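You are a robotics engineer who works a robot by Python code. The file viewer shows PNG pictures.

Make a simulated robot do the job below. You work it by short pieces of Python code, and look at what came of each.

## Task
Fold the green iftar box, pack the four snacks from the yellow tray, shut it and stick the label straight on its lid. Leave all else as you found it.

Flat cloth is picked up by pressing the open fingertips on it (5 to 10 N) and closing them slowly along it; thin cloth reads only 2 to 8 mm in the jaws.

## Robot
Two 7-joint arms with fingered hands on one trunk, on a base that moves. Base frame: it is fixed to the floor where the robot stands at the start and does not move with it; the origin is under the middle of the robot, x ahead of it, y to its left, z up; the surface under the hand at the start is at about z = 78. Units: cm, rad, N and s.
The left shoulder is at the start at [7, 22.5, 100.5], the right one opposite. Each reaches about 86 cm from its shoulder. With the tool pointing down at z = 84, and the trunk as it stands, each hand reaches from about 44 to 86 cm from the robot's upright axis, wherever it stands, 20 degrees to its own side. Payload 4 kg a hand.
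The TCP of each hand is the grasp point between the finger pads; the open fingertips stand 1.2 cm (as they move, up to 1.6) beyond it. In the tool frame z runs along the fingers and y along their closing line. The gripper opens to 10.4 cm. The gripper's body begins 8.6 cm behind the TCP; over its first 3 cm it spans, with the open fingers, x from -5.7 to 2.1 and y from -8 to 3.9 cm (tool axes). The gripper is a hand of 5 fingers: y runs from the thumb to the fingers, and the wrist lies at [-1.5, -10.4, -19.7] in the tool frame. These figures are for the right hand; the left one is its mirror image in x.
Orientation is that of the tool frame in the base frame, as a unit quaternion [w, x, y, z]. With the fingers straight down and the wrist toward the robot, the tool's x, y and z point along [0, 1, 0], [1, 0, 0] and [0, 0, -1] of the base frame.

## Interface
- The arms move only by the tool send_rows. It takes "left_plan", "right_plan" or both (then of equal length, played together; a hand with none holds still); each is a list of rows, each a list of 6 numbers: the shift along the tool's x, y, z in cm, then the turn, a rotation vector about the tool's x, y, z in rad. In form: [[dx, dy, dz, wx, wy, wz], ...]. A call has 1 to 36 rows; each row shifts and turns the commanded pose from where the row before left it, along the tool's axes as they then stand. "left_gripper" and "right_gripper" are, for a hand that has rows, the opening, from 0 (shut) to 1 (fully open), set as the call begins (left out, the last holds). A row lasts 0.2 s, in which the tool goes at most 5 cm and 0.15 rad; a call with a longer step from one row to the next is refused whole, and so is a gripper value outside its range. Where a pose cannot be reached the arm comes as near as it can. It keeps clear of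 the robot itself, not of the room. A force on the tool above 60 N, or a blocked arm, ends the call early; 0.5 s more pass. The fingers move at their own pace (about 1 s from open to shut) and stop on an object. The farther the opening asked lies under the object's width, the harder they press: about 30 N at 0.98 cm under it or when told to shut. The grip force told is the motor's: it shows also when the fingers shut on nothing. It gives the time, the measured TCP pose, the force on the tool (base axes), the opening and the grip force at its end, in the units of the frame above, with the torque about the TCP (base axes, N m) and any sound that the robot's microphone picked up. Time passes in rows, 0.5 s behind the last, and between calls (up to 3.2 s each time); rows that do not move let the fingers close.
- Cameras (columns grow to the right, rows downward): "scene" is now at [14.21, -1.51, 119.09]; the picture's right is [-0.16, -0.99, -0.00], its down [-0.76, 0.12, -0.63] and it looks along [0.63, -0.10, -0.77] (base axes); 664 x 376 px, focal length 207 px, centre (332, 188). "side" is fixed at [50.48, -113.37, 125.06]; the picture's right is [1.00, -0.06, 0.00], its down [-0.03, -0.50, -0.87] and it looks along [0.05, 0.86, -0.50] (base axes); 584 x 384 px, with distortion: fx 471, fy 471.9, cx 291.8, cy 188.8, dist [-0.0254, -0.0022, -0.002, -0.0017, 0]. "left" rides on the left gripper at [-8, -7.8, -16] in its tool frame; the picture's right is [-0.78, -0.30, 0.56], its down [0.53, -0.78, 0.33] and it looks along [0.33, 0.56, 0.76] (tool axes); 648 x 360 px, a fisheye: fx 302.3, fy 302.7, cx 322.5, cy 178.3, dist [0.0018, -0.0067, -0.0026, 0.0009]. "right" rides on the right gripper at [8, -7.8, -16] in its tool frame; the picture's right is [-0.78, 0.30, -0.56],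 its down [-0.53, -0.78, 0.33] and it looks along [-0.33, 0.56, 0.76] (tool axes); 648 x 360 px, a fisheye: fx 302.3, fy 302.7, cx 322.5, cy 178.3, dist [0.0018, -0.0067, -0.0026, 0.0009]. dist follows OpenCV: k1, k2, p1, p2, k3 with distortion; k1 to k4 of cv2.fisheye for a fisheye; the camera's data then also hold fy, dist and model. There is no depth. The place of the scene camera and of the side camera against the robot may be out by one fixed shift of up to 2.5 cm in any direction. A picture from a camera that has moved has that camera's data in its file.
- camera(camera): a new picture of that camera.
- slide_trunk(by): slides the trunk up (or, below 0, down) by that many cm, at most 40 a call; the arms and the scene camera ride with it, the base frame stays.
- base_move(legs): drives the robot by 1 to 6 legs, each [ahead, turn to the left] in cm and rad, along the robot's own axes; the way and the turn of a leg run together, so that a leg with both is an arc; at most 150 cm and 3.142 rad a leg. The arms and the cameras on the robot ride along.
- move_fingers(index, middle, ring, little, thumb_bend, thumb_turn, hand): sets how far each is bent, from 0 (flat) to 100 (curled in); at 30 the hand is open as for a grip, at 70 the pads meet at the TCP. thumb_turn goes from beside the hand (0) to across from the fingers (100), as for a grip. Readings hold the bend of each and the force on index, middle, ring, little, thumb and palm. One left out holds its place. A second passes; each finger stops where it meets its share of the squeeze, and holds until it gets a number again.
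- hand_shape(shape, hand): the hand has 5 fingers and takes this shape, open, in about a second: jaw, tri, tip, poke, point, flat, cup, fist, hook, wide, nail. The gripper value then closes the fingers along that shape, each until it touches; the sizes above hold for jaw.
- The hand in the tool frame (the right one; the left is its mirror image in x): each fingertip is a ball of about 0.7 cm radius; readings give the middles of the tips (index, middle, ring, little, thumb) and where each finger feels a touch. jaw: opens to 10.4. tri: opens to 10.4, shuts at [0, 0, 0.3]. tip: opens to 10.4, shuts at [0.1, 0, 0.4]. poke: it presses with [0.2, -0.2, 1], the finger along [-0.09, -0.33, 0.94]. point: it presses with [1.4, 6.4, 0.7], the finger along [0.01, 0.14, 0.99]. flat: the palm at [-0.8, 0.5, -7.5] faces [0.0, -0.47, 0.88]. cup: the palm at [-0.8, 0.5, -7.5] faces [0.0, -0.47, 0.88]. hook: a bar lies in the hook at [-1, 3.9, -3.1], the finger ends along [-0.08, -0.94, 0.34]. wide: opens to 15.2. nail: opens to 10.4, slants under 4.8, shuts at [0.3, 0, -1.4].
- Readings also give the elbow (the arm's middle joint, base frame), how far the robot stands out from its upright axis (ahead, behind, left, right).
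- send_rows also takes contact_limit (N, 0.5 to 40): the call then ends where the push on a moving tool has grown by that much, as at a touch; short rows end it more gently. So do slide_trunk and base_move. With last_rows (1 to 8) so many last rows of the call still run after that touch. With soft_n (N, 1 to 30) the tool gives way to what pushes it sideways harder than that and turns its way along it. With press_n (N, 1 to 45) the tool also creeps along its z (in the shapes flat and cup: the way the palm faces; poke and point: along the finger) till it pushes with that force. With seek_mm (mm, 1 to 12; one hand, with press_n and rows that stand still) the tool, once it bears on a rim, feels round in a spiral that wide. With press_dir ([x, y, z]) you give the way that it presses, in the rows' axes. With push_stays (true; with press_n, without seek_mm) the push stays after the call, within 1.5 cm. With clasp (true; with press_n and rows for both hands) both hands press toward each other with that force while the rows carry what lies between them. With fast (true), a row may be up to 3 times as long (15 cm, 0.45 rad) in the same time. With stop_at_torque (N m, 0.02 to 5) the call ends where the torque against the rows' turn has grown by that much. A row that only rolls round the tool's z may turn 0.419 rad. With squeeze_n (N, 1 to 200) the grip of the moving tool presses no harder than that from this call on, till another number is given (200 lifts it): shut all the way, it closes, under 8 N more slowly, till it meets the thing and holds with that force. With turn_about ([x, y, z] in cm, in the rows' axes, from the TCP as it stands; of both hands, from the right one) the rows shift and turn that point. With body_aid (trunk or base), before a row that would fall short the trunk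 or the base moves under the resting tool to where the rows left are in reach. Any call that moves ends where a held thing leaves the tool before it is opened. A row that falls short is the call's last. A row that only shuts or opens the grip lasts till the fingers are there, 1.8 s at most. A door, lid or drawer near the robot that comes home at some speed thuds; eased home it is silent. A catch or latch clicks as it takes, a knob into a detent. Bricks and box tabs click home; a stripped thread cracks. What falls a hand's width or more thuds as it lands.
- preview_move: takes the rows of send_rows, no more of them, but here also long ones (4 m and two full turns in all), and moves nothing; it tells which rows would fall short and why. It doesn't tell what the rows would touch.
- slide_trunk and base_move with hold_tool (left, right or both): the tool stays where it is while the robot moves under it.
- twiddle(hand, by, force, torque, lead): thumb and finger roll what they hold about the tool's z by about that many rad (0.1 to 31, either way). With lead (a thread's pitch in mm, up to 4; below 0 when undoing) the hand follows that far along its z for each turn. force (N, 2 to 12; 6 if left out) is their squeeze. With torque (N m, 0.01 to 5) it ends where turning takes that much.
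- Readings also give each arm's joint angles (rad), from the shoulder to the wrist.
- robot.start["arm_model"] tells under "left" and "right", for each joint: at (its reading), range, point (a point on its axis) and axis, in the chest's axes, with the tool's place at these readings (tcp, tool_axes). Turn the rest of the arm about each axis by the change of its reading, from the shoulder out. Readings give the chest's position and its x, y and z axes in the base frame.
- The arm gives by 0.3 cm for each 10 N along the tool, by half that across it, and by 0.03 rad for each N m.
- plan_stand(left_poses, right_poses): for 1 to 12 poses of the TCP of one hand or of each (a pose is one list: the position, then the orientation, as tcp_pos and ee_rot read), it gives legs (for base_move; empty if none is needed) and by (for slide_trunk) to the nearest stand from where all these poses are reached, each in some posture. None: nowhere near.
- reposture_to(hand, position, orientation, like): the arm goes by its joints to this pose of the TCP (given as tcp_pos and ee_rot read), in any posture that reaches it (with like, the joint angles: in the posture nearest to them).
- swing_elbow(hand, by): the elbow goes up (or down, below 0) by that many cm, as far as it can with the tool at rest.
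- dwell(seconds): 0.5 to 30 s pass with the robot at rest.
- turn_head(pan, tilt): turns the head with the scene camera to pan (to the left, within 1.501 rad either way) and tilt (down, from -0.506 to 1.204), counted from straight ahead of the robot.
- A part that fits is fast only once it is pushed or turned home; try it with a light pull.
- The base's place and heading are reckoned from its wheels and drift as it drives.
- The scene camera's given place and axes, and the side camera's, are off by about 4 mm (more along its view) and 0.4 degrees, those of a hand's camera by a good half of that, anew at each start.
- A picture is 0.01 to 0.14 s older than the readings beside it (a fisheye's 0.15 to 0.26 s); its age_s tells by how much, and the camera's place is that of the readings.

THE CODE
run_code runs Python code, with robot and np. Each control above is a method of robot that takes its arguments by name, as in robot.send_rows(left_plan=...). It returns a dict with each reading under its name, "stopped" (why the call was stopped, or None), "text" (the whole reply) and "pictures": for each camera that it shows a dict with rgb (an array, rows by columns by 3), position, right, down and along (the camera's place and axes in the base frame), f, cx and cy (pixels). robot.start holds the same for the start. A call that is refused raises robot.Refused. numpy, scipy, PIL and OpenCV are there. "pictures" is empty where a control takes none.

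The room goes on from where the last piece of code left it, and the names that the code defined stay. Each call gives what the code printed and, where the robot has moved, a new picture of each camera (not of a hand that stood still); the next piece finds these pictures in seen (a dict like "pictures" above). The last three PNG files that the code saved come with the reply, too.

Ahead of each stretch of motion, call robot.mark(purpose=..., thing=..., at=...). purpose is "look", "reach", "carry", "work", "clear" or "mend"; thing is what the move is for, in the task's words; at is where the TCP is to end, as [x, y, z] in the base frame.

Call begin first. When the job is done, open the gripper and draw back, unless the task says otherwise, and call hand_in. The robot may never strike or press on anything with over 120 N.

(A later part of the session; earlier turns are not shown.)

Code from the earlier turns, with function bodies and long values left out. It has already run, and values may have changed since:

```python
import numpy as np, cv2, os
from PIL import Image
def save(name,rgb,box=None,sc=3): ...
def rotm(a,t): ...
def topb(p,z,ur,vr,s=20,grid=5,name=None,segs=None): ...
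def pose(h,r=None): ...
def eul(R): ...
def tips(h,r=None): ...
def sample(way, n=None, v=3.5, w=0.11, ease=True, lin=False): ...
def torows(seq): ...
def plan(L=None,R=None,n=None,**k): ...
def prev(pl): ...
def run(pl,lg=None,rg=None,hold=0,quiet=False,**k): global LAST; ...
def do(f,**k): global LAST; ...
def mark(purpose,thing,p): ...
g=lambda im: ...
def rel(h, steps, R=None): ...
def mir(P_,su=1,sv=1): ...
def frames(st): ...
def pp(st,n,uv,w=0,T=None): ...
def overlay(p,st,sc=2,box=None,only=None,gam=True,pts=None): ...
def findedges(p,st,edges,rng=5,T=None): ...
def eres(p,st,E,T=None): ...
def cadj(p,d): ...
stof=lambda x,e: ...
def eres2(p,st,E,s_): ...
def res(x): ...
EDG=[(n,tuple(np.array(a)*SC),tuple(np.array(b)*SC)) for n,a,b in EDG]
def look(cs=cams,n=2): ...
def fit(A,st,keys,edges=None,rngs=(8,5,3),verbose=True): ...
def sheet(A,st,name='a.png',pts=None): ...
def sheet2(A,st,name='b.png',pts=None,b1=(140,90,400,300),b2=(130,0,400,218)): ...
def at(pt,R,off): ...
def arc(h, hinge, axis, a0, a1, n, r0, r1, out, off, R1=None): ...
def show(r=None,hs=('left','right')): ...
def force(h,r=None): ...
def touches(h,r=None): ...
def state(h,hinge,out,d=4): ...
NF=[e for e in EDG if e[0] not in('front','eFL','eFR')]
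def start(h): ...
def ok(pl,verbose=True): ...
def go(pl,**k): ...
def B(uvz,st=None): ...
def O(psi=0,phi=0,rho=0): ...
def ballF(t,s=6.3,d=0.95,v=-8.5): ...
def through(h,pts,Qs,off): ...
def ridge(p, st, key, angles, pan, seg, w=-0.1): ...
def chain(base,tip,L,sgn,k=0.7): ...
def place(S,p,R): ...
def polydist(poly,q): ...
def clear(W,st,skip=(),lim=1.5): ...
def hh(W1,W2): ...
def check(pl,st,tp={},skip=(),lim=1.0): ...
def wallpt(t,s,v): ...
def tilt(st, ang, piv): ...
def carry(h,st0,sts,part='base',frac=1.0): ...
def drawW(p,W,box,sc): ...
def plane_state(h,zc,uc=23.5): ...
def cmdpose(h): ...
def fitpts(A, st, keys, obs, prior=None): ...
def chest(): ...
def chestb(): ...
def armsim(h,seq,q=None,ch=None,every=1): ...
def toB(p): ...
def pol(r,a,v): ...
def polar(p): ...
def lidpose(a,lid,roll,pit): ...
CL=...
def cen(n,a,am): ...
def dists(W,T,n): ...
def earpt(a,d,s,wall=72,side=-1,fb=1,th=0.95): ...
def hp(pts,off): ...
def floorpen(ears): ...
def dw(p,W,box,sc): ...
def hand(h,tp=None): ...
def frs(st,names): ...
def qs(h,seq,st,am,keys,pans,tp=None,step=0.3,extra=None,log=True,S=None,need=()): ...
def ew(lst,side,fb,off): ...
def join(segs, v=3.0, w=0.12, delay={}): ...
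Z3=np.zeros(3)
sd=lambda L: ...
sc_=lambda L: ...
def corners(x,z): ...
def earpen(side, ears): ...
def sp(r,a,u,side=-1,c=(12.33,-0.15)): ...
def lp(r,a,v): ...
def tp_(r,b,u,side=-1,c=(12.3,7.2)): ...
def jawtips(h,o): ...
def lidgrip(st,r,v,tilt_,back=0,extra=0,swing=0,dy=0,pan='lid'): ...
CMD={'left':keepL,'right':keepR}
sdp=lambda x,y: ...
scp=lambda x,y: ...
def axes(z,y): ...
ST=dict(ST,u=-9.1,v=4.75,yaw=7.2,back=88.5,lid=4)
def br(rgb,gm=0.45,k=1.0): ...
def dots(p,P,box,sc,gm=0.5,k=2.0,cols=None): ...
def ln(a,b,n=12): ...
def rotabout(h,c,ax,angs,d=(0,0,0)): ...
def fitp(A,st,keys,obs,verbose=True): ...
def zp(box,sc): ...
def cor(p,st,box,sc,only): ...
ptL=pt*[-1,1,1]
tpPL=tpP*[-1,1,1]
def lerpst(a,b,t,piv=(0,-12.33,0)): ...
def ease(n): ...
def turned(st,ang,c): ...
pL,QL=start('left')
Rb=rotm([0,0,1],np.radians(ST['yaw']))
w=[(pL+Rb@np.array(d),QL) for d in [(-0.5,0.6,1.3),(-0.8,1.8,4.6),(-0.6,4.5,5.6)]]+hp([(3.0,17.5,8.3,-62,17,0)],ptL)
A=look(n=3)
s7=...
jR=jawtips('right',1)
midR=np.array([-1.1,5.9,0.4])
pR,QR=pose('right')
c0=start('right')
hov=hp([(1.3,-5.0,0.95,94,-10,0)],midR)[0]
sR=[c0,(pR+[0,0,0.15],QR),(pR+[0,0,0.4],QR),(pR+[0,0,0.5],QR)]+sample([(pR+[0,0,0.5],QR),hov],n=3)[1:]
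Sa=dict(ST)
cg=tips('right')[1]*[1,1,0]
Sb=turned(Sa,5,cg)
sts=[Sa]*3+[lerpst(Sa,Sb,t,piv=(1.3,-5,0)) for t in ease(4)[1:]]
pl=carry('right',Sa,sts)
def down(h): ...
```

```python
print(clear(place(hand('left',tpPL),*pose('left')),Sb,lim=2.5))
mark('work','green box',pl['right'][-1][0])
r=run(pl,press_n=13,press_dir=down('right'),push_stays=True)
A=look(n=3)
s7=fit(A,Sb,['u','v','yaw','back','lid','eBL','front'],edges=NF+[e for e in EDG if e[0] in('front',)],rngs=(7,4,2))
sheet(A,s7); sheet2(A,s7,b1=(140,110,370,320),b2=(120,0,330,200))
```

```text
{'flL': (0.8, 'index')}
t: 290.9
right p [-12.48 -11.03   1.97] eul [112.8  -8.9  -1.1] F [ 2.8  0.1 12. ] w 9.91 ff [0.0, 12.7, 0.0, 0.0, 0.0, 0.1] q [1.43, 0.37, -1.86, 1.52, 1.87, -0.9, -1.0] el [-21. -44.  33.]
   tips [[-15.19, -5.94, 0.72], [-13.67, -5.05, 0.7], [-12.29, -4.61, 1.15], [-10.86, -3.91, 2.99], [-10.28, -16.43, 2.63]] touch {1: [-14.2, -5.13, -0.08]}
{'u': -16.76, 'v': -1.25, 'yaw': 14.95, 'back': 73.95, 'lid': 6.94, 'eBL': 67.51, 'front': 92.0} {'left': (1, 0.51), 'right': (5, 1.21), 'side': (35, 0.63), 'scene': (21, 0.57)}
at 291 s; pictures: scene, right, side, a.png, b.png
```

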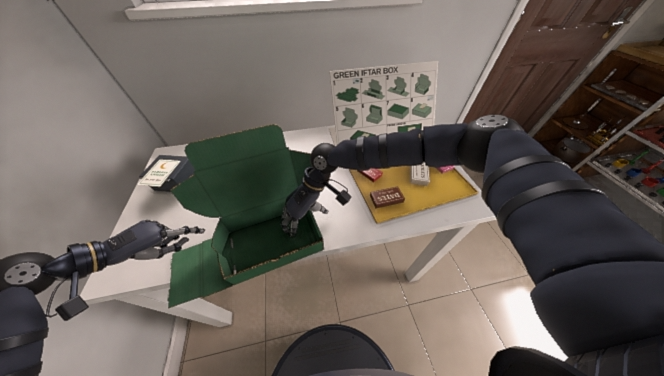

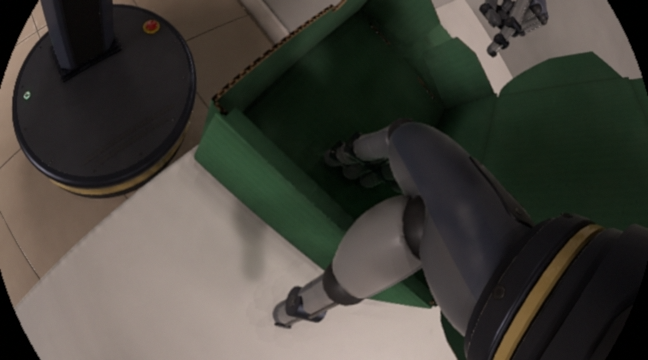

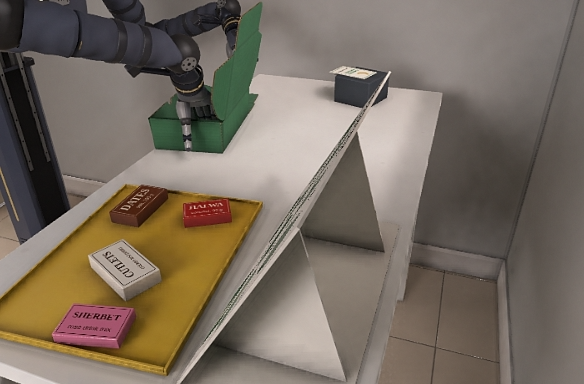

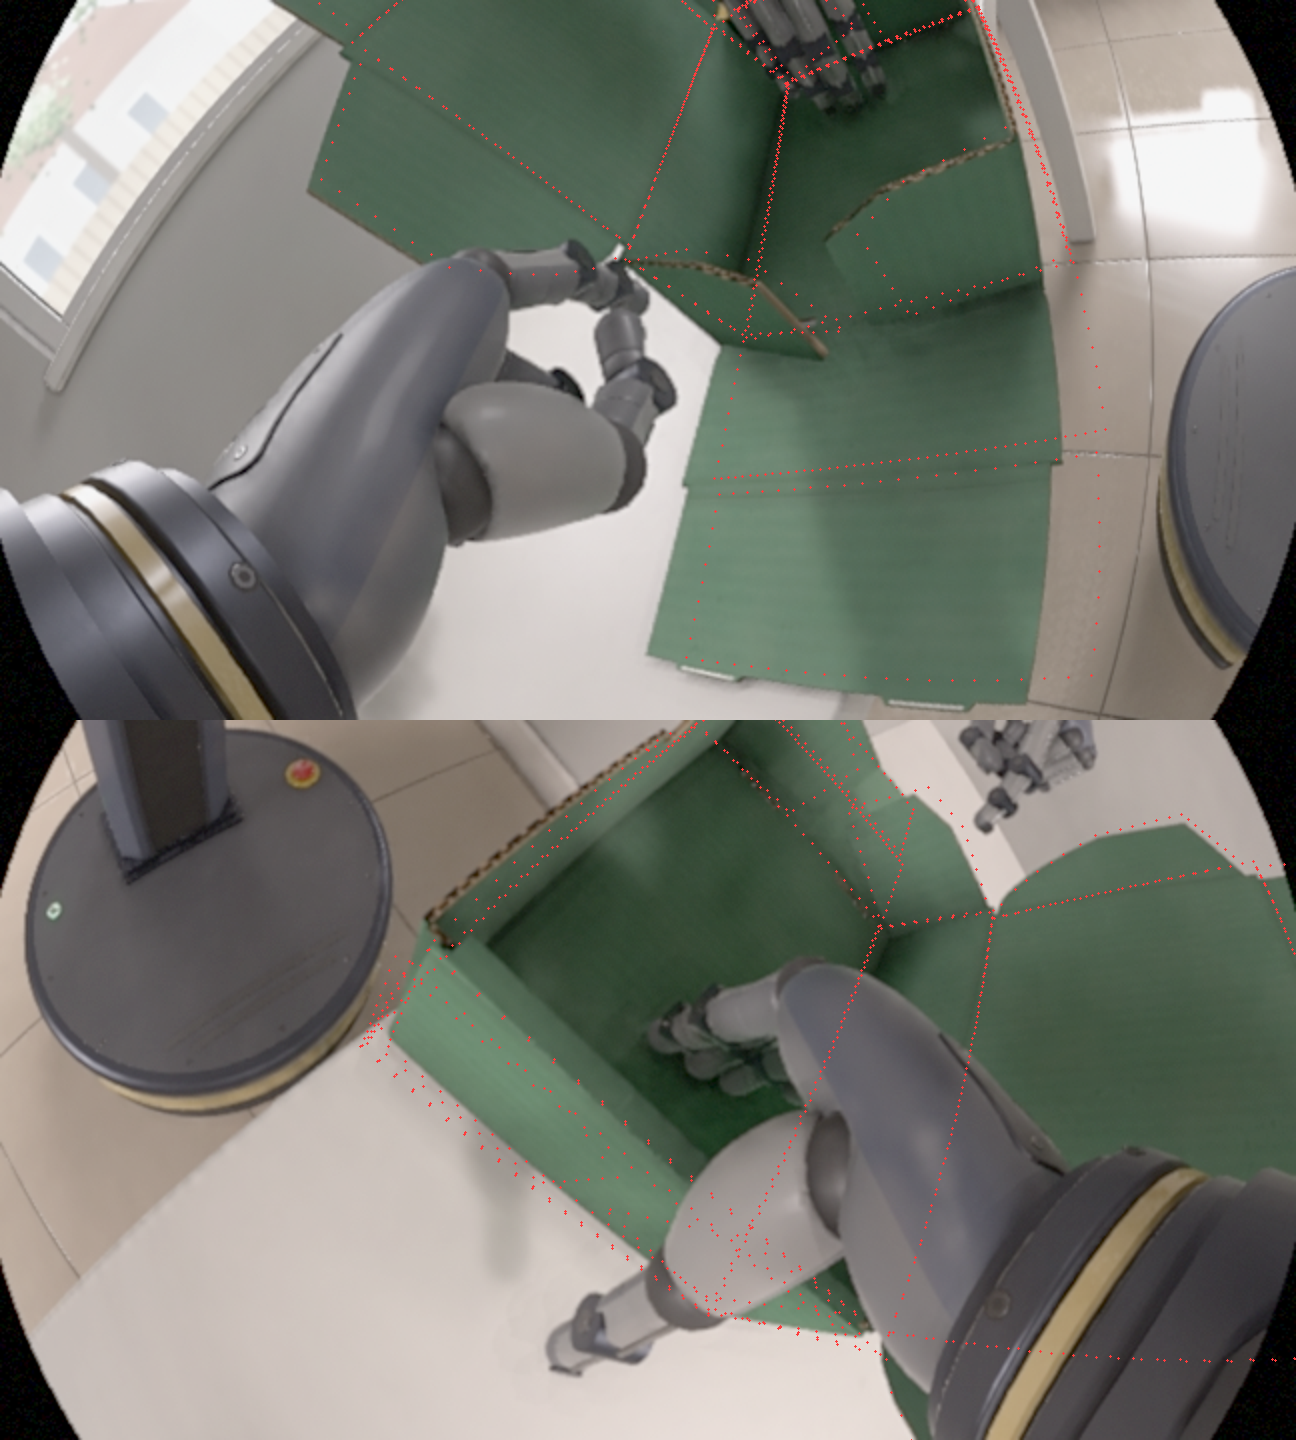

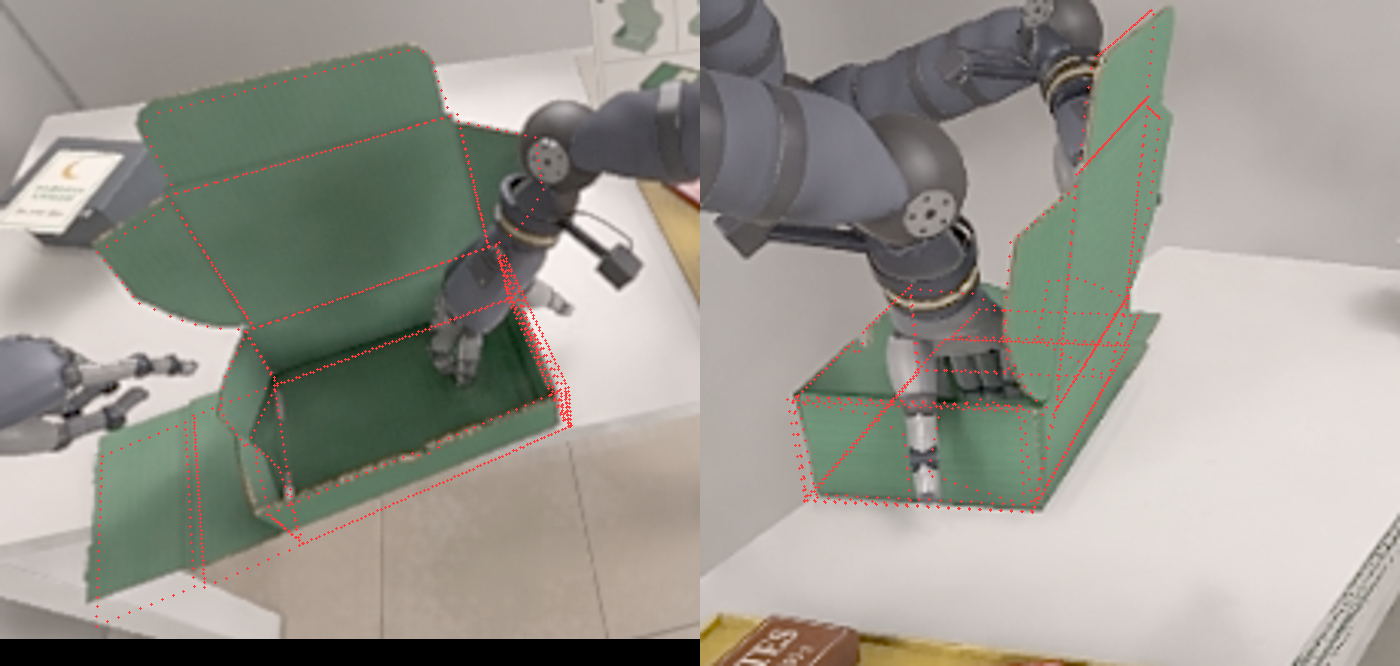

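```python
a=zp((0,0),2)
obs=[('left','inL',(7.28,27.45),a(648,654)),('left','inL',(-7.28,27.45),a(1027,702)),('left','outL',(7.96,19.66),a(683,485)),('left','outL',(-7.96,19.66),a(1062,462)),('left','base',(7.96,12.33),a(722,346)),('left','flL',(27.7,17.54),a(307,190)),('left','front',(-15.24,12.08,-.11),a(1015,137)),('left','eFL',(-13.35,19.46,-.11),a(827,238)),('left','eBL',(13.35,19.46,-.11),a(757,282)),('left','eBL',(8.3,19.4,-.11),a(827,355)),
('right','outR',(-7.96,-12.33,-.22),a(389,312)),('right','flL',(27.7,17.54),a(1184,102)),('right','back',(15.27,12.08),a(992,190)),('right','eBL',(13.35,19.46),a(912,74))]
s7=fitp(A,dict(ST,yaw=13,u=-15.5),['u','v','yaw','back','lid','front','eFL','eBL'],obs)
s8=fit(A,s7,['u','v','yaw','back','lid'],edges=NF,rngs=(2,2))
sheet(A,s8)
```

```text
{'u': -16.07, 'v': -0.49, 'yaw': 12.62, 'back': 83.75, 'lid': -4.48, 'front': 86.24, 'eFL': 83.5, 'eBL': 70.89} res [[-0.0, 2.0], [-0.7, 3.2], [0.9, 0.7], [0.2, 0.3], [-0.6, 2.8], [1.9, -1.5], [-0.4, -0.9], [1.1, -0.0], [0.5, 0.1], [1.5, 0.3], [-2.0, 3.0], [2.3, 1.0], [3.6, -0.3], [3.2, 2.1]]
{'u': -15.66, 'v': -0.41, 'yaw': 13.61, 'back': 88.42, 'lid': -11.95} {'left': (30, 0.94), 'right': (18, 0.69), 'side': (26, 0.49), 'scene': (29, 0.5)}
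at 291 s; pictures: a.png
```

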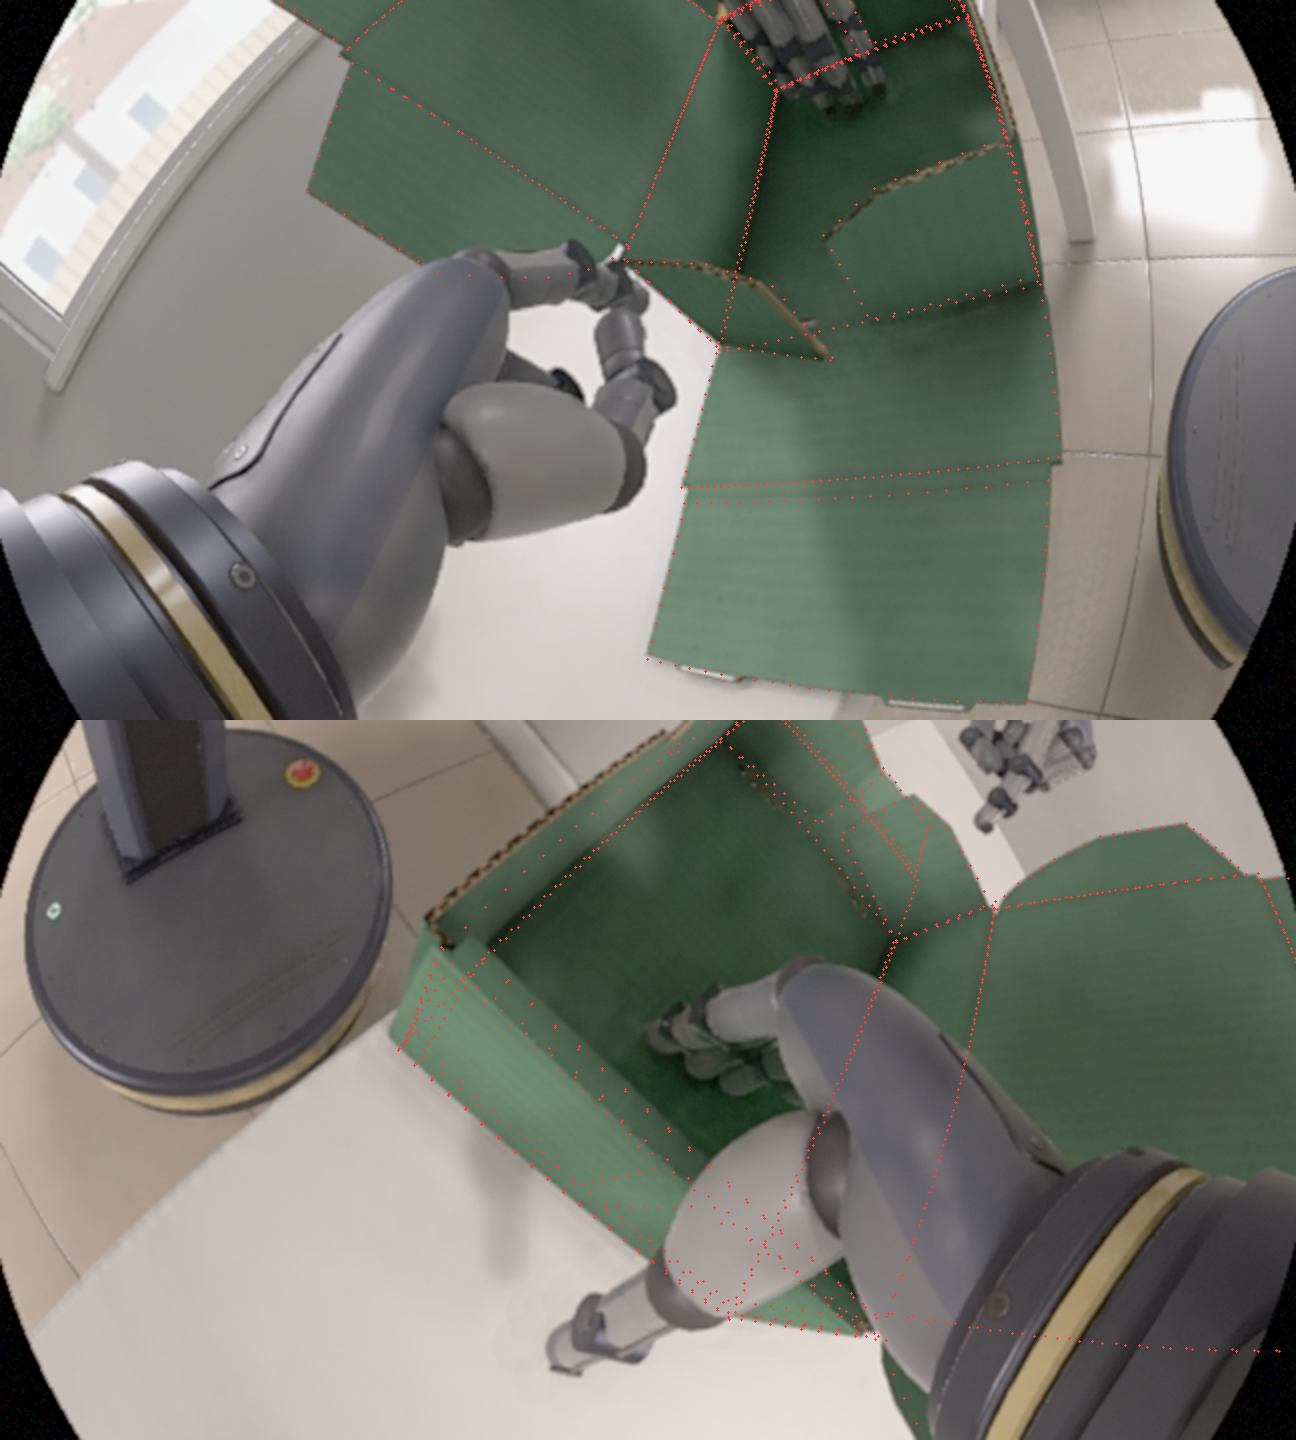

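```python
ST.update(u=-15.8,v=-0.45,yaw=13.3,back=87,lid=-9.6,front=85,eBL=69,eFL=83)
print(toB(tips('left')[0]))
w=hp([(4.9,16.2,5.5,-68,17,0)],ptL)+ew([(69,5.0,3.4,87,1.4,(-72,17,0)),(90,4.9,3.3,87,0.95,(-73,17,0)),(120,4.9,3.3,87,0.95,(-68,17,0)),(158,4.9,3.1,87,0.95,(-58,17,0))],1,1,ptL)
s2=sample([start('left')]+w,v=2.0)
o2,am2=qs('left',s2,ST,{'eBL':130,'eFL':158},['eBL','eFL'],['eBL','eFL'],tp=tpPL)
for p,Q in s2:
    W=place(hand('left',tpPL),p,Q); print(clear(W,dict(ST,eBL=170),skip=('eBL',),lim=1.5),hh(W,place(hand('right'),*pose('right'))))
```

```text
[ 5.27640656 16.05319569  8.01365238]
1 {'eBL': 69, 'eFL': 84} [] {}
2 {'eBL': 69, 'eFL': 84} [] {}
3 {'eBL': 69, 'eFL': 84} [] {}
4 {'eBL': 80, 'eFL': 84} [('eBL', 'index', (11.3, 17.0))] {}
5 {'eBL': 104, 'eFL': 84} [('eBL', 'index', (11.3, 16.9))] {}
6 {'eBL': 124, 'eFL': 84} [('eBL', 'index', (11.3, 17.0))] {}
7 {'eBL': 143, 'eFL': 84} [('eBL', 'index', (11.2, 16.9))] {}
8 {'eBL': 158, 'eFL': 84} [('eBL', 'index', (11.1, 17.0))] {}
{} (19.8, 'index', 'ring')
{} (19.7, 'index', 'little')
{} (19.4, 'index', 'little')
{} (18.5, 'index', 'little')
{} (16.8, 'index', 'little')
{} (14.8, 'index', 'little')
{'eFL': (1.4, 'thumb')} (13.1, 'index', 'little')
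{'eFL': (1.1, 'thumb')} (11.8, 'index', 'little')
{'eFL': (1.0, 'thumb'), 'flL': (1.2, 'palm')} (11.0, 'index', 'little')
at 291 s; pictures: none, as the robot has not moved
```

```python
mark('work','left ears of the box',s2[-1][0])
r=go({'left':s2},hold=2); show(hs=['right'])
A=look(n=3)
s7=fit(A,dict(ST,eBL=155),['u','v','yaw','back','lid','eBL'],edges=NF,rngs=(4,2,2))
sheet(A,s7)
```

```text
t: 293.4
left p [-15.5   13.68   1.23] eul [-44.9  17.1   0.3] F [-0.6  0.1 -0.2] w 9.62 ff [0.8, 0.0, 0.0, 0.1, 0.0, 0.0] q [-0.18, 0.47, 0.17, 2.04, 1.13, -1.14, -0.75] el [-56.  27.   9.]
   tips [[-12.31, 8.46, 3.07], [-16.59, 15.93, 6.46], [-15.73, 17.38, 6.97], [-14.94, 18.35, 7.39], [-15.24, 10.79, 4.72]] touch {0: [-11.47, 8.23, 2.76]}
t: 293.4
right p [-12.68 -10.86   2.01] eul [112.7  -8.9  -0.9] F [ 3.2  2.  12.8] w 9.91 ff [0.0, 12.4, 0.0, 0.0, 0.1, 0.0] q [1.43, 0.37, -1.86, 1.52, 1.87, -0.9, -0.99] el [-21. -43.  33.]
   tips [[-15.39, -5.76, 0.76], [-13.95, -5.03, 0.73], [-12.48, -4.44, 1.18], [-11.04, -3.74, 3.02], [-10.52, -16.37, 2.75]] touch {1: [-14.31, -5.02, -0.06]}
{'u': -15.65, 'v': -0.43, 'yaw': 14.03, 'back': 88.64, 'lid': -11.5, 'eBL': 155.0} {'left': (12, 0.49), 'right': (12, 0.43), 'side': (23, 0.42), 'scene': (23, 0.57)}
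at 293 s; pictures: scene, left, side, a.png
```

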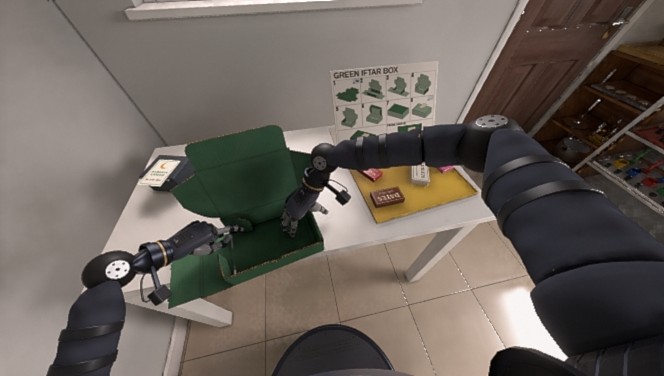

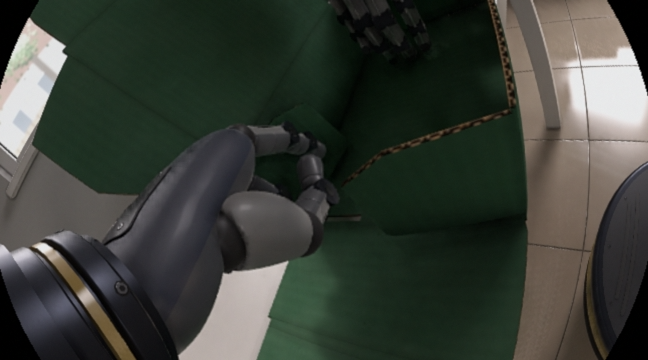

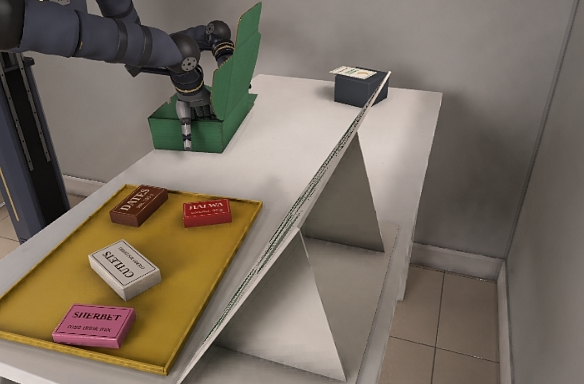

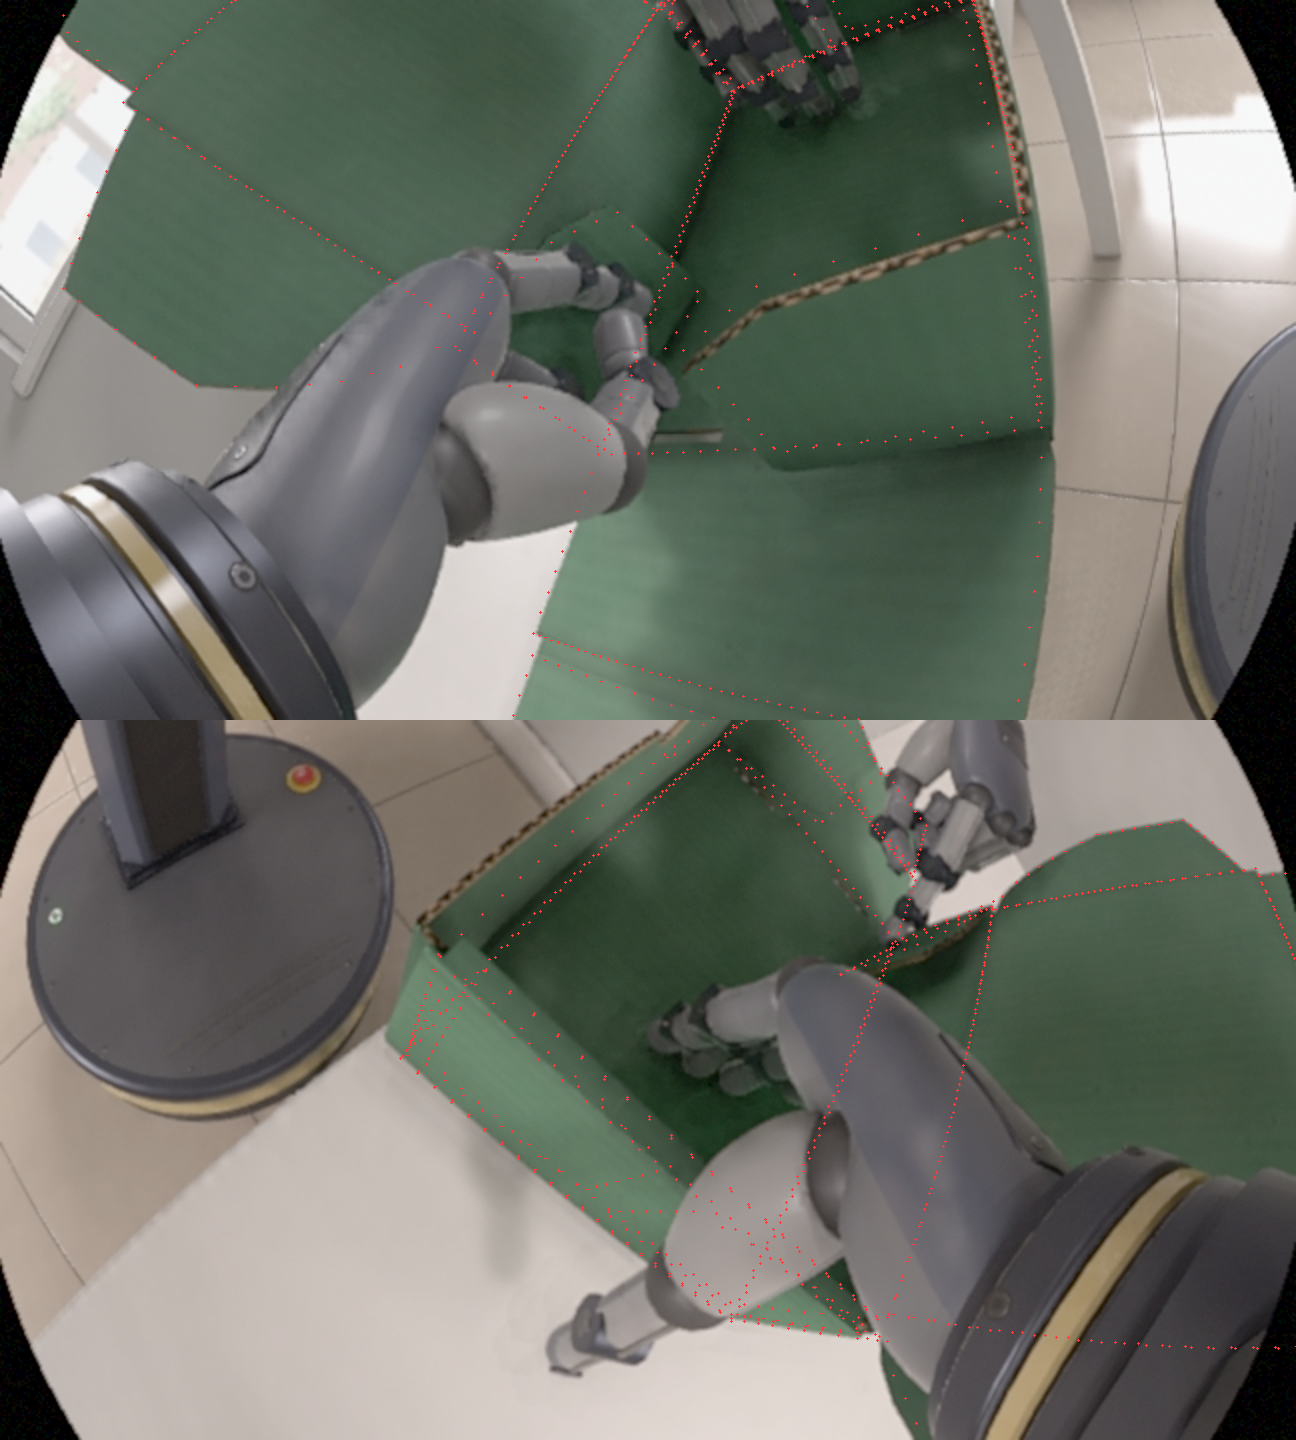

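```python
ST.update(u=-15.85,v=-0.45,yaw=13.5,back=87,lid=-10,front=85,eBL=82,eFL=79)
print(CL)
ret=ew([(120,5.0,3.3,87,1.05,(-66,17,0)),(80,5.2,3.5,87,1.6,(-68,19,0))],1,1,ptL)
out=hp([(0.5,20.5,4.2,-63,28,0),(-4.0,27.5,3.6,-58,40,0),(-6.6,30.0,0.0,-55,50,0),(-6.0,28.2,-2.9,-55,54,0),(-4.3,25.0,-3.4,-55,54,0)],ptL)
s1=sample([start('left')]+ret+out,v=3.2); print(len(s1)-1)
check({'left':s1},[dict(ST,eBL=170)]*3+[ST]*30,tp={'left':tpPL},lim=1.6)
q=armsim('left',s1,every=3)
print(ok({'left':s1}))
E=np.array([[-24+4*(46-v)/116,v,-0.3] for v in np.arange(-30,46,3.)])
Image.fromarray(dots(A['scene'],[E],(60,200,400,330),4,0.8,1)).save('a.png')
```

```text
{'front': 24, 'back': 24, 'lid': 22.5, 'tuck': 21.4, 'eFL': 6.8, 'eFR': 6.8, 'eBL': 6.8, 'eBR': 6.8, 'outL': 16, 'outR': 16, 'topL': 15, 'topR': 15, 'inL': 15, 'inR': 15, 'flL': 14.5, 'flR': 14.5}
13
1 {'l': {'eFL': (0.8, 'thumb')}} 
2 {'l': {'eFL': (1.1, 'thumb')}} 
13 {'l': {'inL': (1.4, 'index')}} 
0 [-0.18, 0.47, 0.17, 2.03, 1.13, -1.14, -0.75] err 0.0 sw 37.3 el [-56.  27.   9.] wr [-26.  26.  17.]
3 [-0.23, 0.59, 0.29, 1.92, 1.44, -1.23, -1.02] err 0.0 sw 40.0 el [-57.  30.  12.] wr [-26.  33.  17.]
6 [-0.45, 0.49, 0.6, 1.81, 1.77, -1.29, -1.37] err 0.0 sw 42.8 el [-64.  28.  12.] wr [-35.  41.  13.]
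9 [-0.5, 0.35, 0.78, 1.47, 2.06, -1.51, -1.78] err 0.0 sw 50.1 el [-66.  24.  11.] wr [-46.  46.   3.]
12 [-0.36, 0.29, 0.71, 1.21, 2.08, -1.57, -1.99] err 0.0 sw 54.9 el [-62.  22.   9.] wr [-45.  44.  -5.]
13 [-0.35, 0.26, 0.69, 1.25, 2.06, -1.54, -1.98] err 0.0 sw 54.3 el [-62.  21.   8.] wr [-43.  42.  -6.]
True
at 293 s; pictures: scene, side, a.png
```

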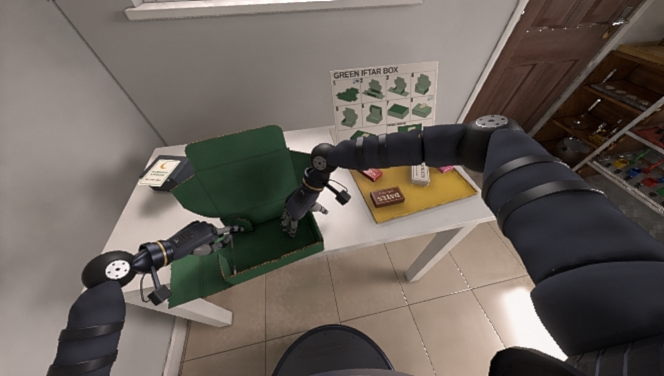

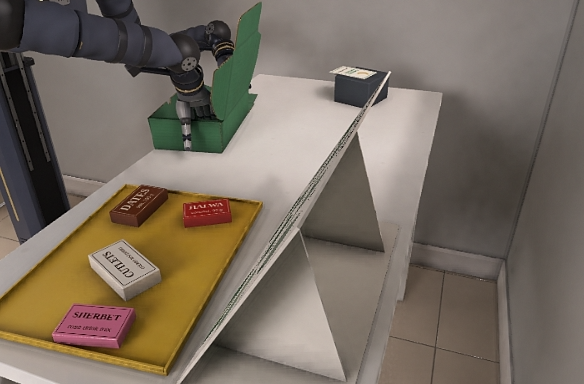

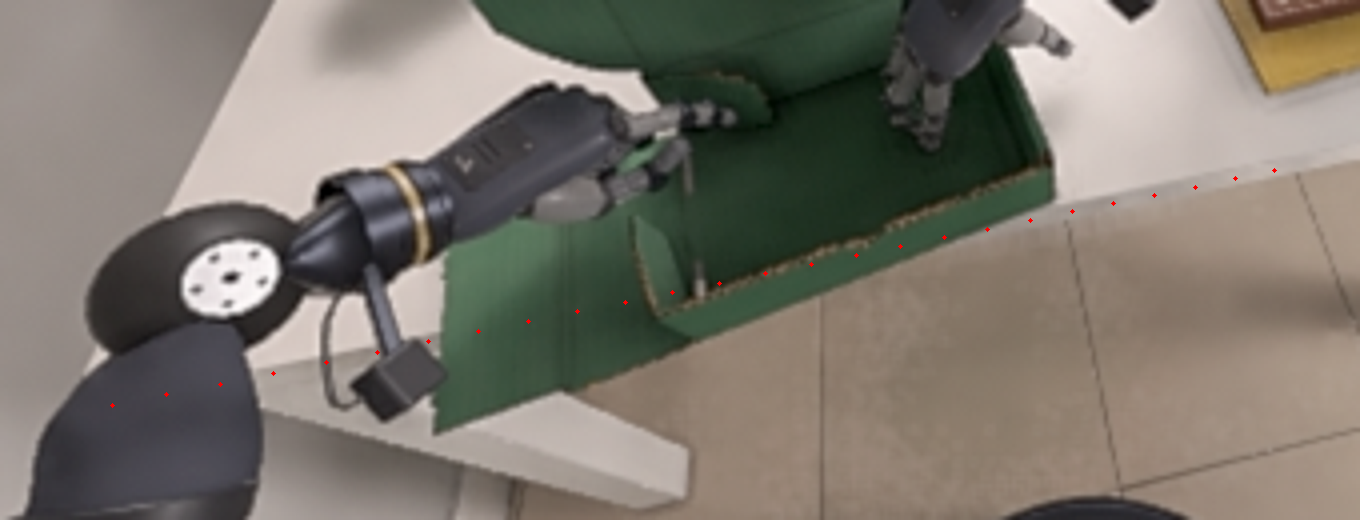

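```python
def wallpen(s_,T):
    e=0.3*np.clip(s_['outL']-91,0,None)**2+0.3*np.clip(-s_['outL'],0,None)**2+0.3*np.clip(s_['topL']-100,0,None)**2
    z=pp(s_,'inL',[(4,27.75)],w=-0.11,T=T)[:,2]; return e+30*np.sum(np.clip(z+0.05,None,0)**2)
out=hp([(0.5,20.5,4.2,-63,28,0),(-4.0,27.5,3.6,-58,40,0),(-6.6,29.8,0.0,-55,48,0),(-6.0,28.0,-2.5,-55,52,0),(-4.3,25.0,-2.9,-55,52,0)],ptL)
s1=sample([start('left')]+ret+out,v=3.2)
check({'left':s1},[dict(ST,eBL=170)]*3+[ST]*30,tp={'left':tpPL},lim=1.2)
up=hp([(-4.3,25.0,-1.6,-55,52,0),(*sp(12.4,8,-4.2,1),-57,50,0),(*sp(12.1,26,-4.0,1),-61,46,0),(*sp(12.0,45,-3.6,1),-68,40,0),(*sp(12.0,65,-3.2,1),-77,33,0),(*sp(12.0,85,-2.8,1),-86,26,0),(*tp_(4.8,8,-2.6,1),-90,24,0)],ptL)
s2=sample([s1[-1]]+up,v=2.6); print(len(s2)-1)
S0=dict(ST,outL=0,topL=0,inL=0,eBL=90,eFL=90)
o,am=qs('left',s2,S0,{},['outL','topL','inL'],['outL','topL','inL'],tp=tpPL,extra=wallpen)
print([ (toB(p).round(1).tolist()) for p,Q in s2[-1:]])
```

```text
1 {'l': {'eFL': (0.8, 'thumb')}} 
2 {'l': {'eFL': (1.1, 'thumb')}} 
13 {'l': {'inL': (0.8, 'index')}} 
11
1 {'outL': 1, 'topL': 1, 'inL': 1} [('inL', 'index', (-6.2, 27.9))] {}
2 {'outL': 6, 'topL': 3, 'inL': 3} [('inL', 'index', (-6.1, 27.8))] {}
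3 {'outL': 11, 'topL': 7, 'inL': 6} [('inL', 'index', (-5.0, 26.3))] {}
4 {'outL': 24, 'topL': 5, 'inL': 4} [('inL', 'index', (-4.0, 24.4))] {}
5 {'outL': 36, 'topL': 5, 'inL': 4} [('inL', 'index', (-3.8, 24.3))] {}
6 {'outL': 48, 'topL': 6, 'inL': 4} [('inL', 'index', (-3.6, 24.2))] {}
7 {'outL': 60, 'topL': 5, 'inL': 4} [('inL', 'index', (-3.3, 24.3))] {}
8 {'outL': 69, 'topL': 6, 'inL': 5} [('inL', 'index', (-3.1, 24.2))] {}
9 {'outL': 79, 'topL': 5, 'inL': 4} [('inL', 'index', (-3.0, 24.2))] {}
10 {'outL': 87, 'topL': 5, 'inL': 4} [('inL', 'index', (-2.8, 24.3))] {}
11 {'outL': 91, 'topL': 8, 'inL': 7} [('inL', 'index', (-2.6, 24.4))] {}
[[-1.3, 17.4, 9.2]]
at 293 s; pictures: none, as the robot has not moved
```

```python
jL=jawtips('left',0.47)
def rollpath(u=-1.6): return hp([(u,14.6,11.0,-90,24,0),(u,12.4,10.1,-90,24,0),(u,10.7,8.7,-90,23,0),(u,10.4,7.3,-90,19,0),(u,10.4,5.7,-90,11,0),(u,10.6,3.8,-90,3,0)],Z3)
s3=sample(rollpath(),v=1.6,w=0.09)
o3,am3=qs('left',s3,o[-1],am,['outL','topL','inL'],['outL','topL','inL'],tp=jL,extra=wallpen)
WR=place(hand('right'),*pose('right'))
print([hh(place(hand('left',jL),p,Q),WR)[0] for p,Q in s3],[round(float(dists(WR,frames(s_),'inL').min()),1) for s_ in o3])
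q=armsim('left',s1+s2[1:]+s3,every=4)
print(ok({'left':s1+s2[1:]+s3}))
```

```text
1 {'outL': 92, 'topL': 19, 'inL': 10} [('inL', 'middle', (-0.5, 24.3))] {}
2 {'outL': 92, 'topL': 35, 'inL': 10} [('inL', 'middle', (-0.5, 24.3))] {}
3 {'outL': 91, 'topL': 54, 'inL': 10} [('inL', 'middle', (-0.5, 24.6))] {}
4 {'outL': 91, 'topL': 74, 'inL': 10} [('inL', 'middle', (-0.5, 24.6))] {'eFL': (0.5, 'thumb')}
5 {'outL': 87, 'topL': 95, 'inL': 10} [('outL', 'thumb', (-1.6, 18.0)), ('inL', 'middle', (-0.5, 25.0))] {'eFL': (0.5, 'thumb')}
6 {'outL': 86, 'topL': 100, 'inL': 19} [('outL', 'thumb', (-1.6, 17.3)), ('inL', 'middle', (-0.5, 25.4))] {'eFL': (0.6, 'thumb')}
7 {'outL': 83, 'topL': 100, 'inL': 31} [('outL', 'thumb', (-1.6, 16.6)), ('inL', 'middle', (-0.5, 26.1))] {}
8 {'outL': 80, 'topL': 100, 'inL': 40} [('outL', 'thumb', (-1.6, 16.1)), ('inL', 'middle', (-0.5, 26.8))] {}
[15.7, 14.6, 13.4, 11.8, 10.6, 9.9, 9.5, 9.2, 9.0] [13.8, 11.8, 9.8, 8.2, 8.5, 9.2, 10.1, 11.0]
0 [-0.18, 0.47, 0.17, 2.03, 1.13, -1.14, -0.75] err 0.0 sw 37.3 el [-56.  27.   9.] wr [-26.  26.  17.]
4 [-0.28, 0.59, 0.37, 1.88, 1.54, -1.25, -1.12] err 0.0 sw 41.1 el [-58.  31.  12.] wr [-28.  35.  16.]
8 [-0.52, 0.4, 0.75, 1.64, 1.97, -1.41, -1.61] err 0.0 sw 46.6 el [-66.  26.  12.] wr [-42.  45.   8.]
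12 [-0.39, 0.28, 0.71, 1.28, 2.06, -1.54, -1.95] err 0.0 sw 53.7 el [-63.  22.   9.] wr [-45.  43.  -4.]
16 [-0.45, 0.29, 0.7, 1.55, 2.03, -1.45, -1.74] err 0.0 sw 48.5 el [-65.  22.  10.] wr [-42.  42.   3.]
20 [-0.42, 0.55, 0.59, 1.89, 1.91, -1.42, -1.34] err 0.0 sw 40.9 el [-62.  30.  13.] wr [-33.  40.  16.]
24 [-0.13, 0.76, 0.25, 1.94, 1.8, -1.45, -1.14] err 0.0 sw 39.5 el [-54.  35.  15.] wr [-24.  34.  23.]
28 [-0.04, 0.71, 0.08, 2.03, 1.67, -1.36, -1.0] err 0.0 sw 37.2 el [-52.  33.  14.] wr [-23.  27.  23.]
32 [0.08, 0.75, -0.16, 2.06, 1.37, -1.39, -0.83] err 0.0 sw 36.5 el [-49.  34.  14.] wr [-21.  22.  23.]
33 [0.11, 0.75, -0.2, 2.06, 1.31, -1.41, -0.8] err 0.0 sw 36.5 el [-48.  34.  14.] wr [-21.  21.  23.]
True
at 293 s; pictures: scene, side
```

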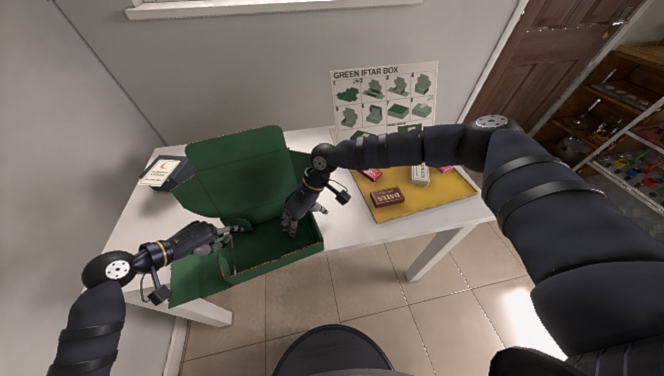

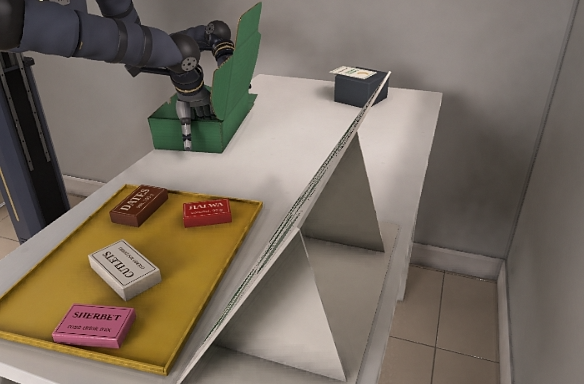

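```python
mark('reach','left side wall of the box',s1[-1][0])
r=go({'left':s1}); show(hs=['right'])
A=look(n=3)
s7=fit(A,ST,['u','v','yaw','back','lid','eBL','front'],edges=NF+[e for e in EDG if e[0] in('front',)],rngs=(3,2,2))
sheet(A,s7); Image.fromarray(overlay(A['scene'],s7,sc=7,box=(120,190,290,320))).save('b.png')
```

```text
t: 297.0
left p [-27.81  26.28  -8.18] eul [-41.4  51.8   0.1] F [-0.2 -0.8  0. ] w 0.0 ff [0.1, 0.1, 0.0, 0.0, 0.1, 0.0] q [-0.37, 0.24, 0.72, 1.32, 2.01, -1.52, -1.93] el [-63.  21.   9.]
   tips [[-25.81, 22.63, -3.26], [-30.95, 30.16, -5.23], [-30.33, 31.81, -5.05], [-29.77, 32.96, -4.78], [-29.17, 25.0, -4.04]] touch {}
t: 297.0
right p [-12.64 -10.82   1.91] eul [112.8  -8.8  -0.8] F [ 3.   3.1 11.5] w 9.87 ff [0.0, 12.2, 0.0, 0.1, 0.1, 0.0] q [1.43, 0.37, -1.85, 1.51, 1.87, -0.91, -1.0] el [-21. -44.  34.]
   tips [[-15.36, -5.72, 0.68], [-13.83, -5.06, 0.54], [-12.45, -4.4, 1.09], [-11.0, -3.69, 2.92], [-10.46, -16.32, 2.63]] touch {1: [-14.25, -5.0, -0.11]}
{'u': -15.64, 'v': -0.53, 'yaw': 13.87, 'back': 89.48, 'lid': -12.04, 'eBL': 78.55, 'front': 80.7} {'left': (10, 0.93), 'right': (17, 0.46), 'side': (39, 0.61), 'scene': (33, 0.5)}
at 297 s; pictures: scene, left, side, a.png, b.png
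```

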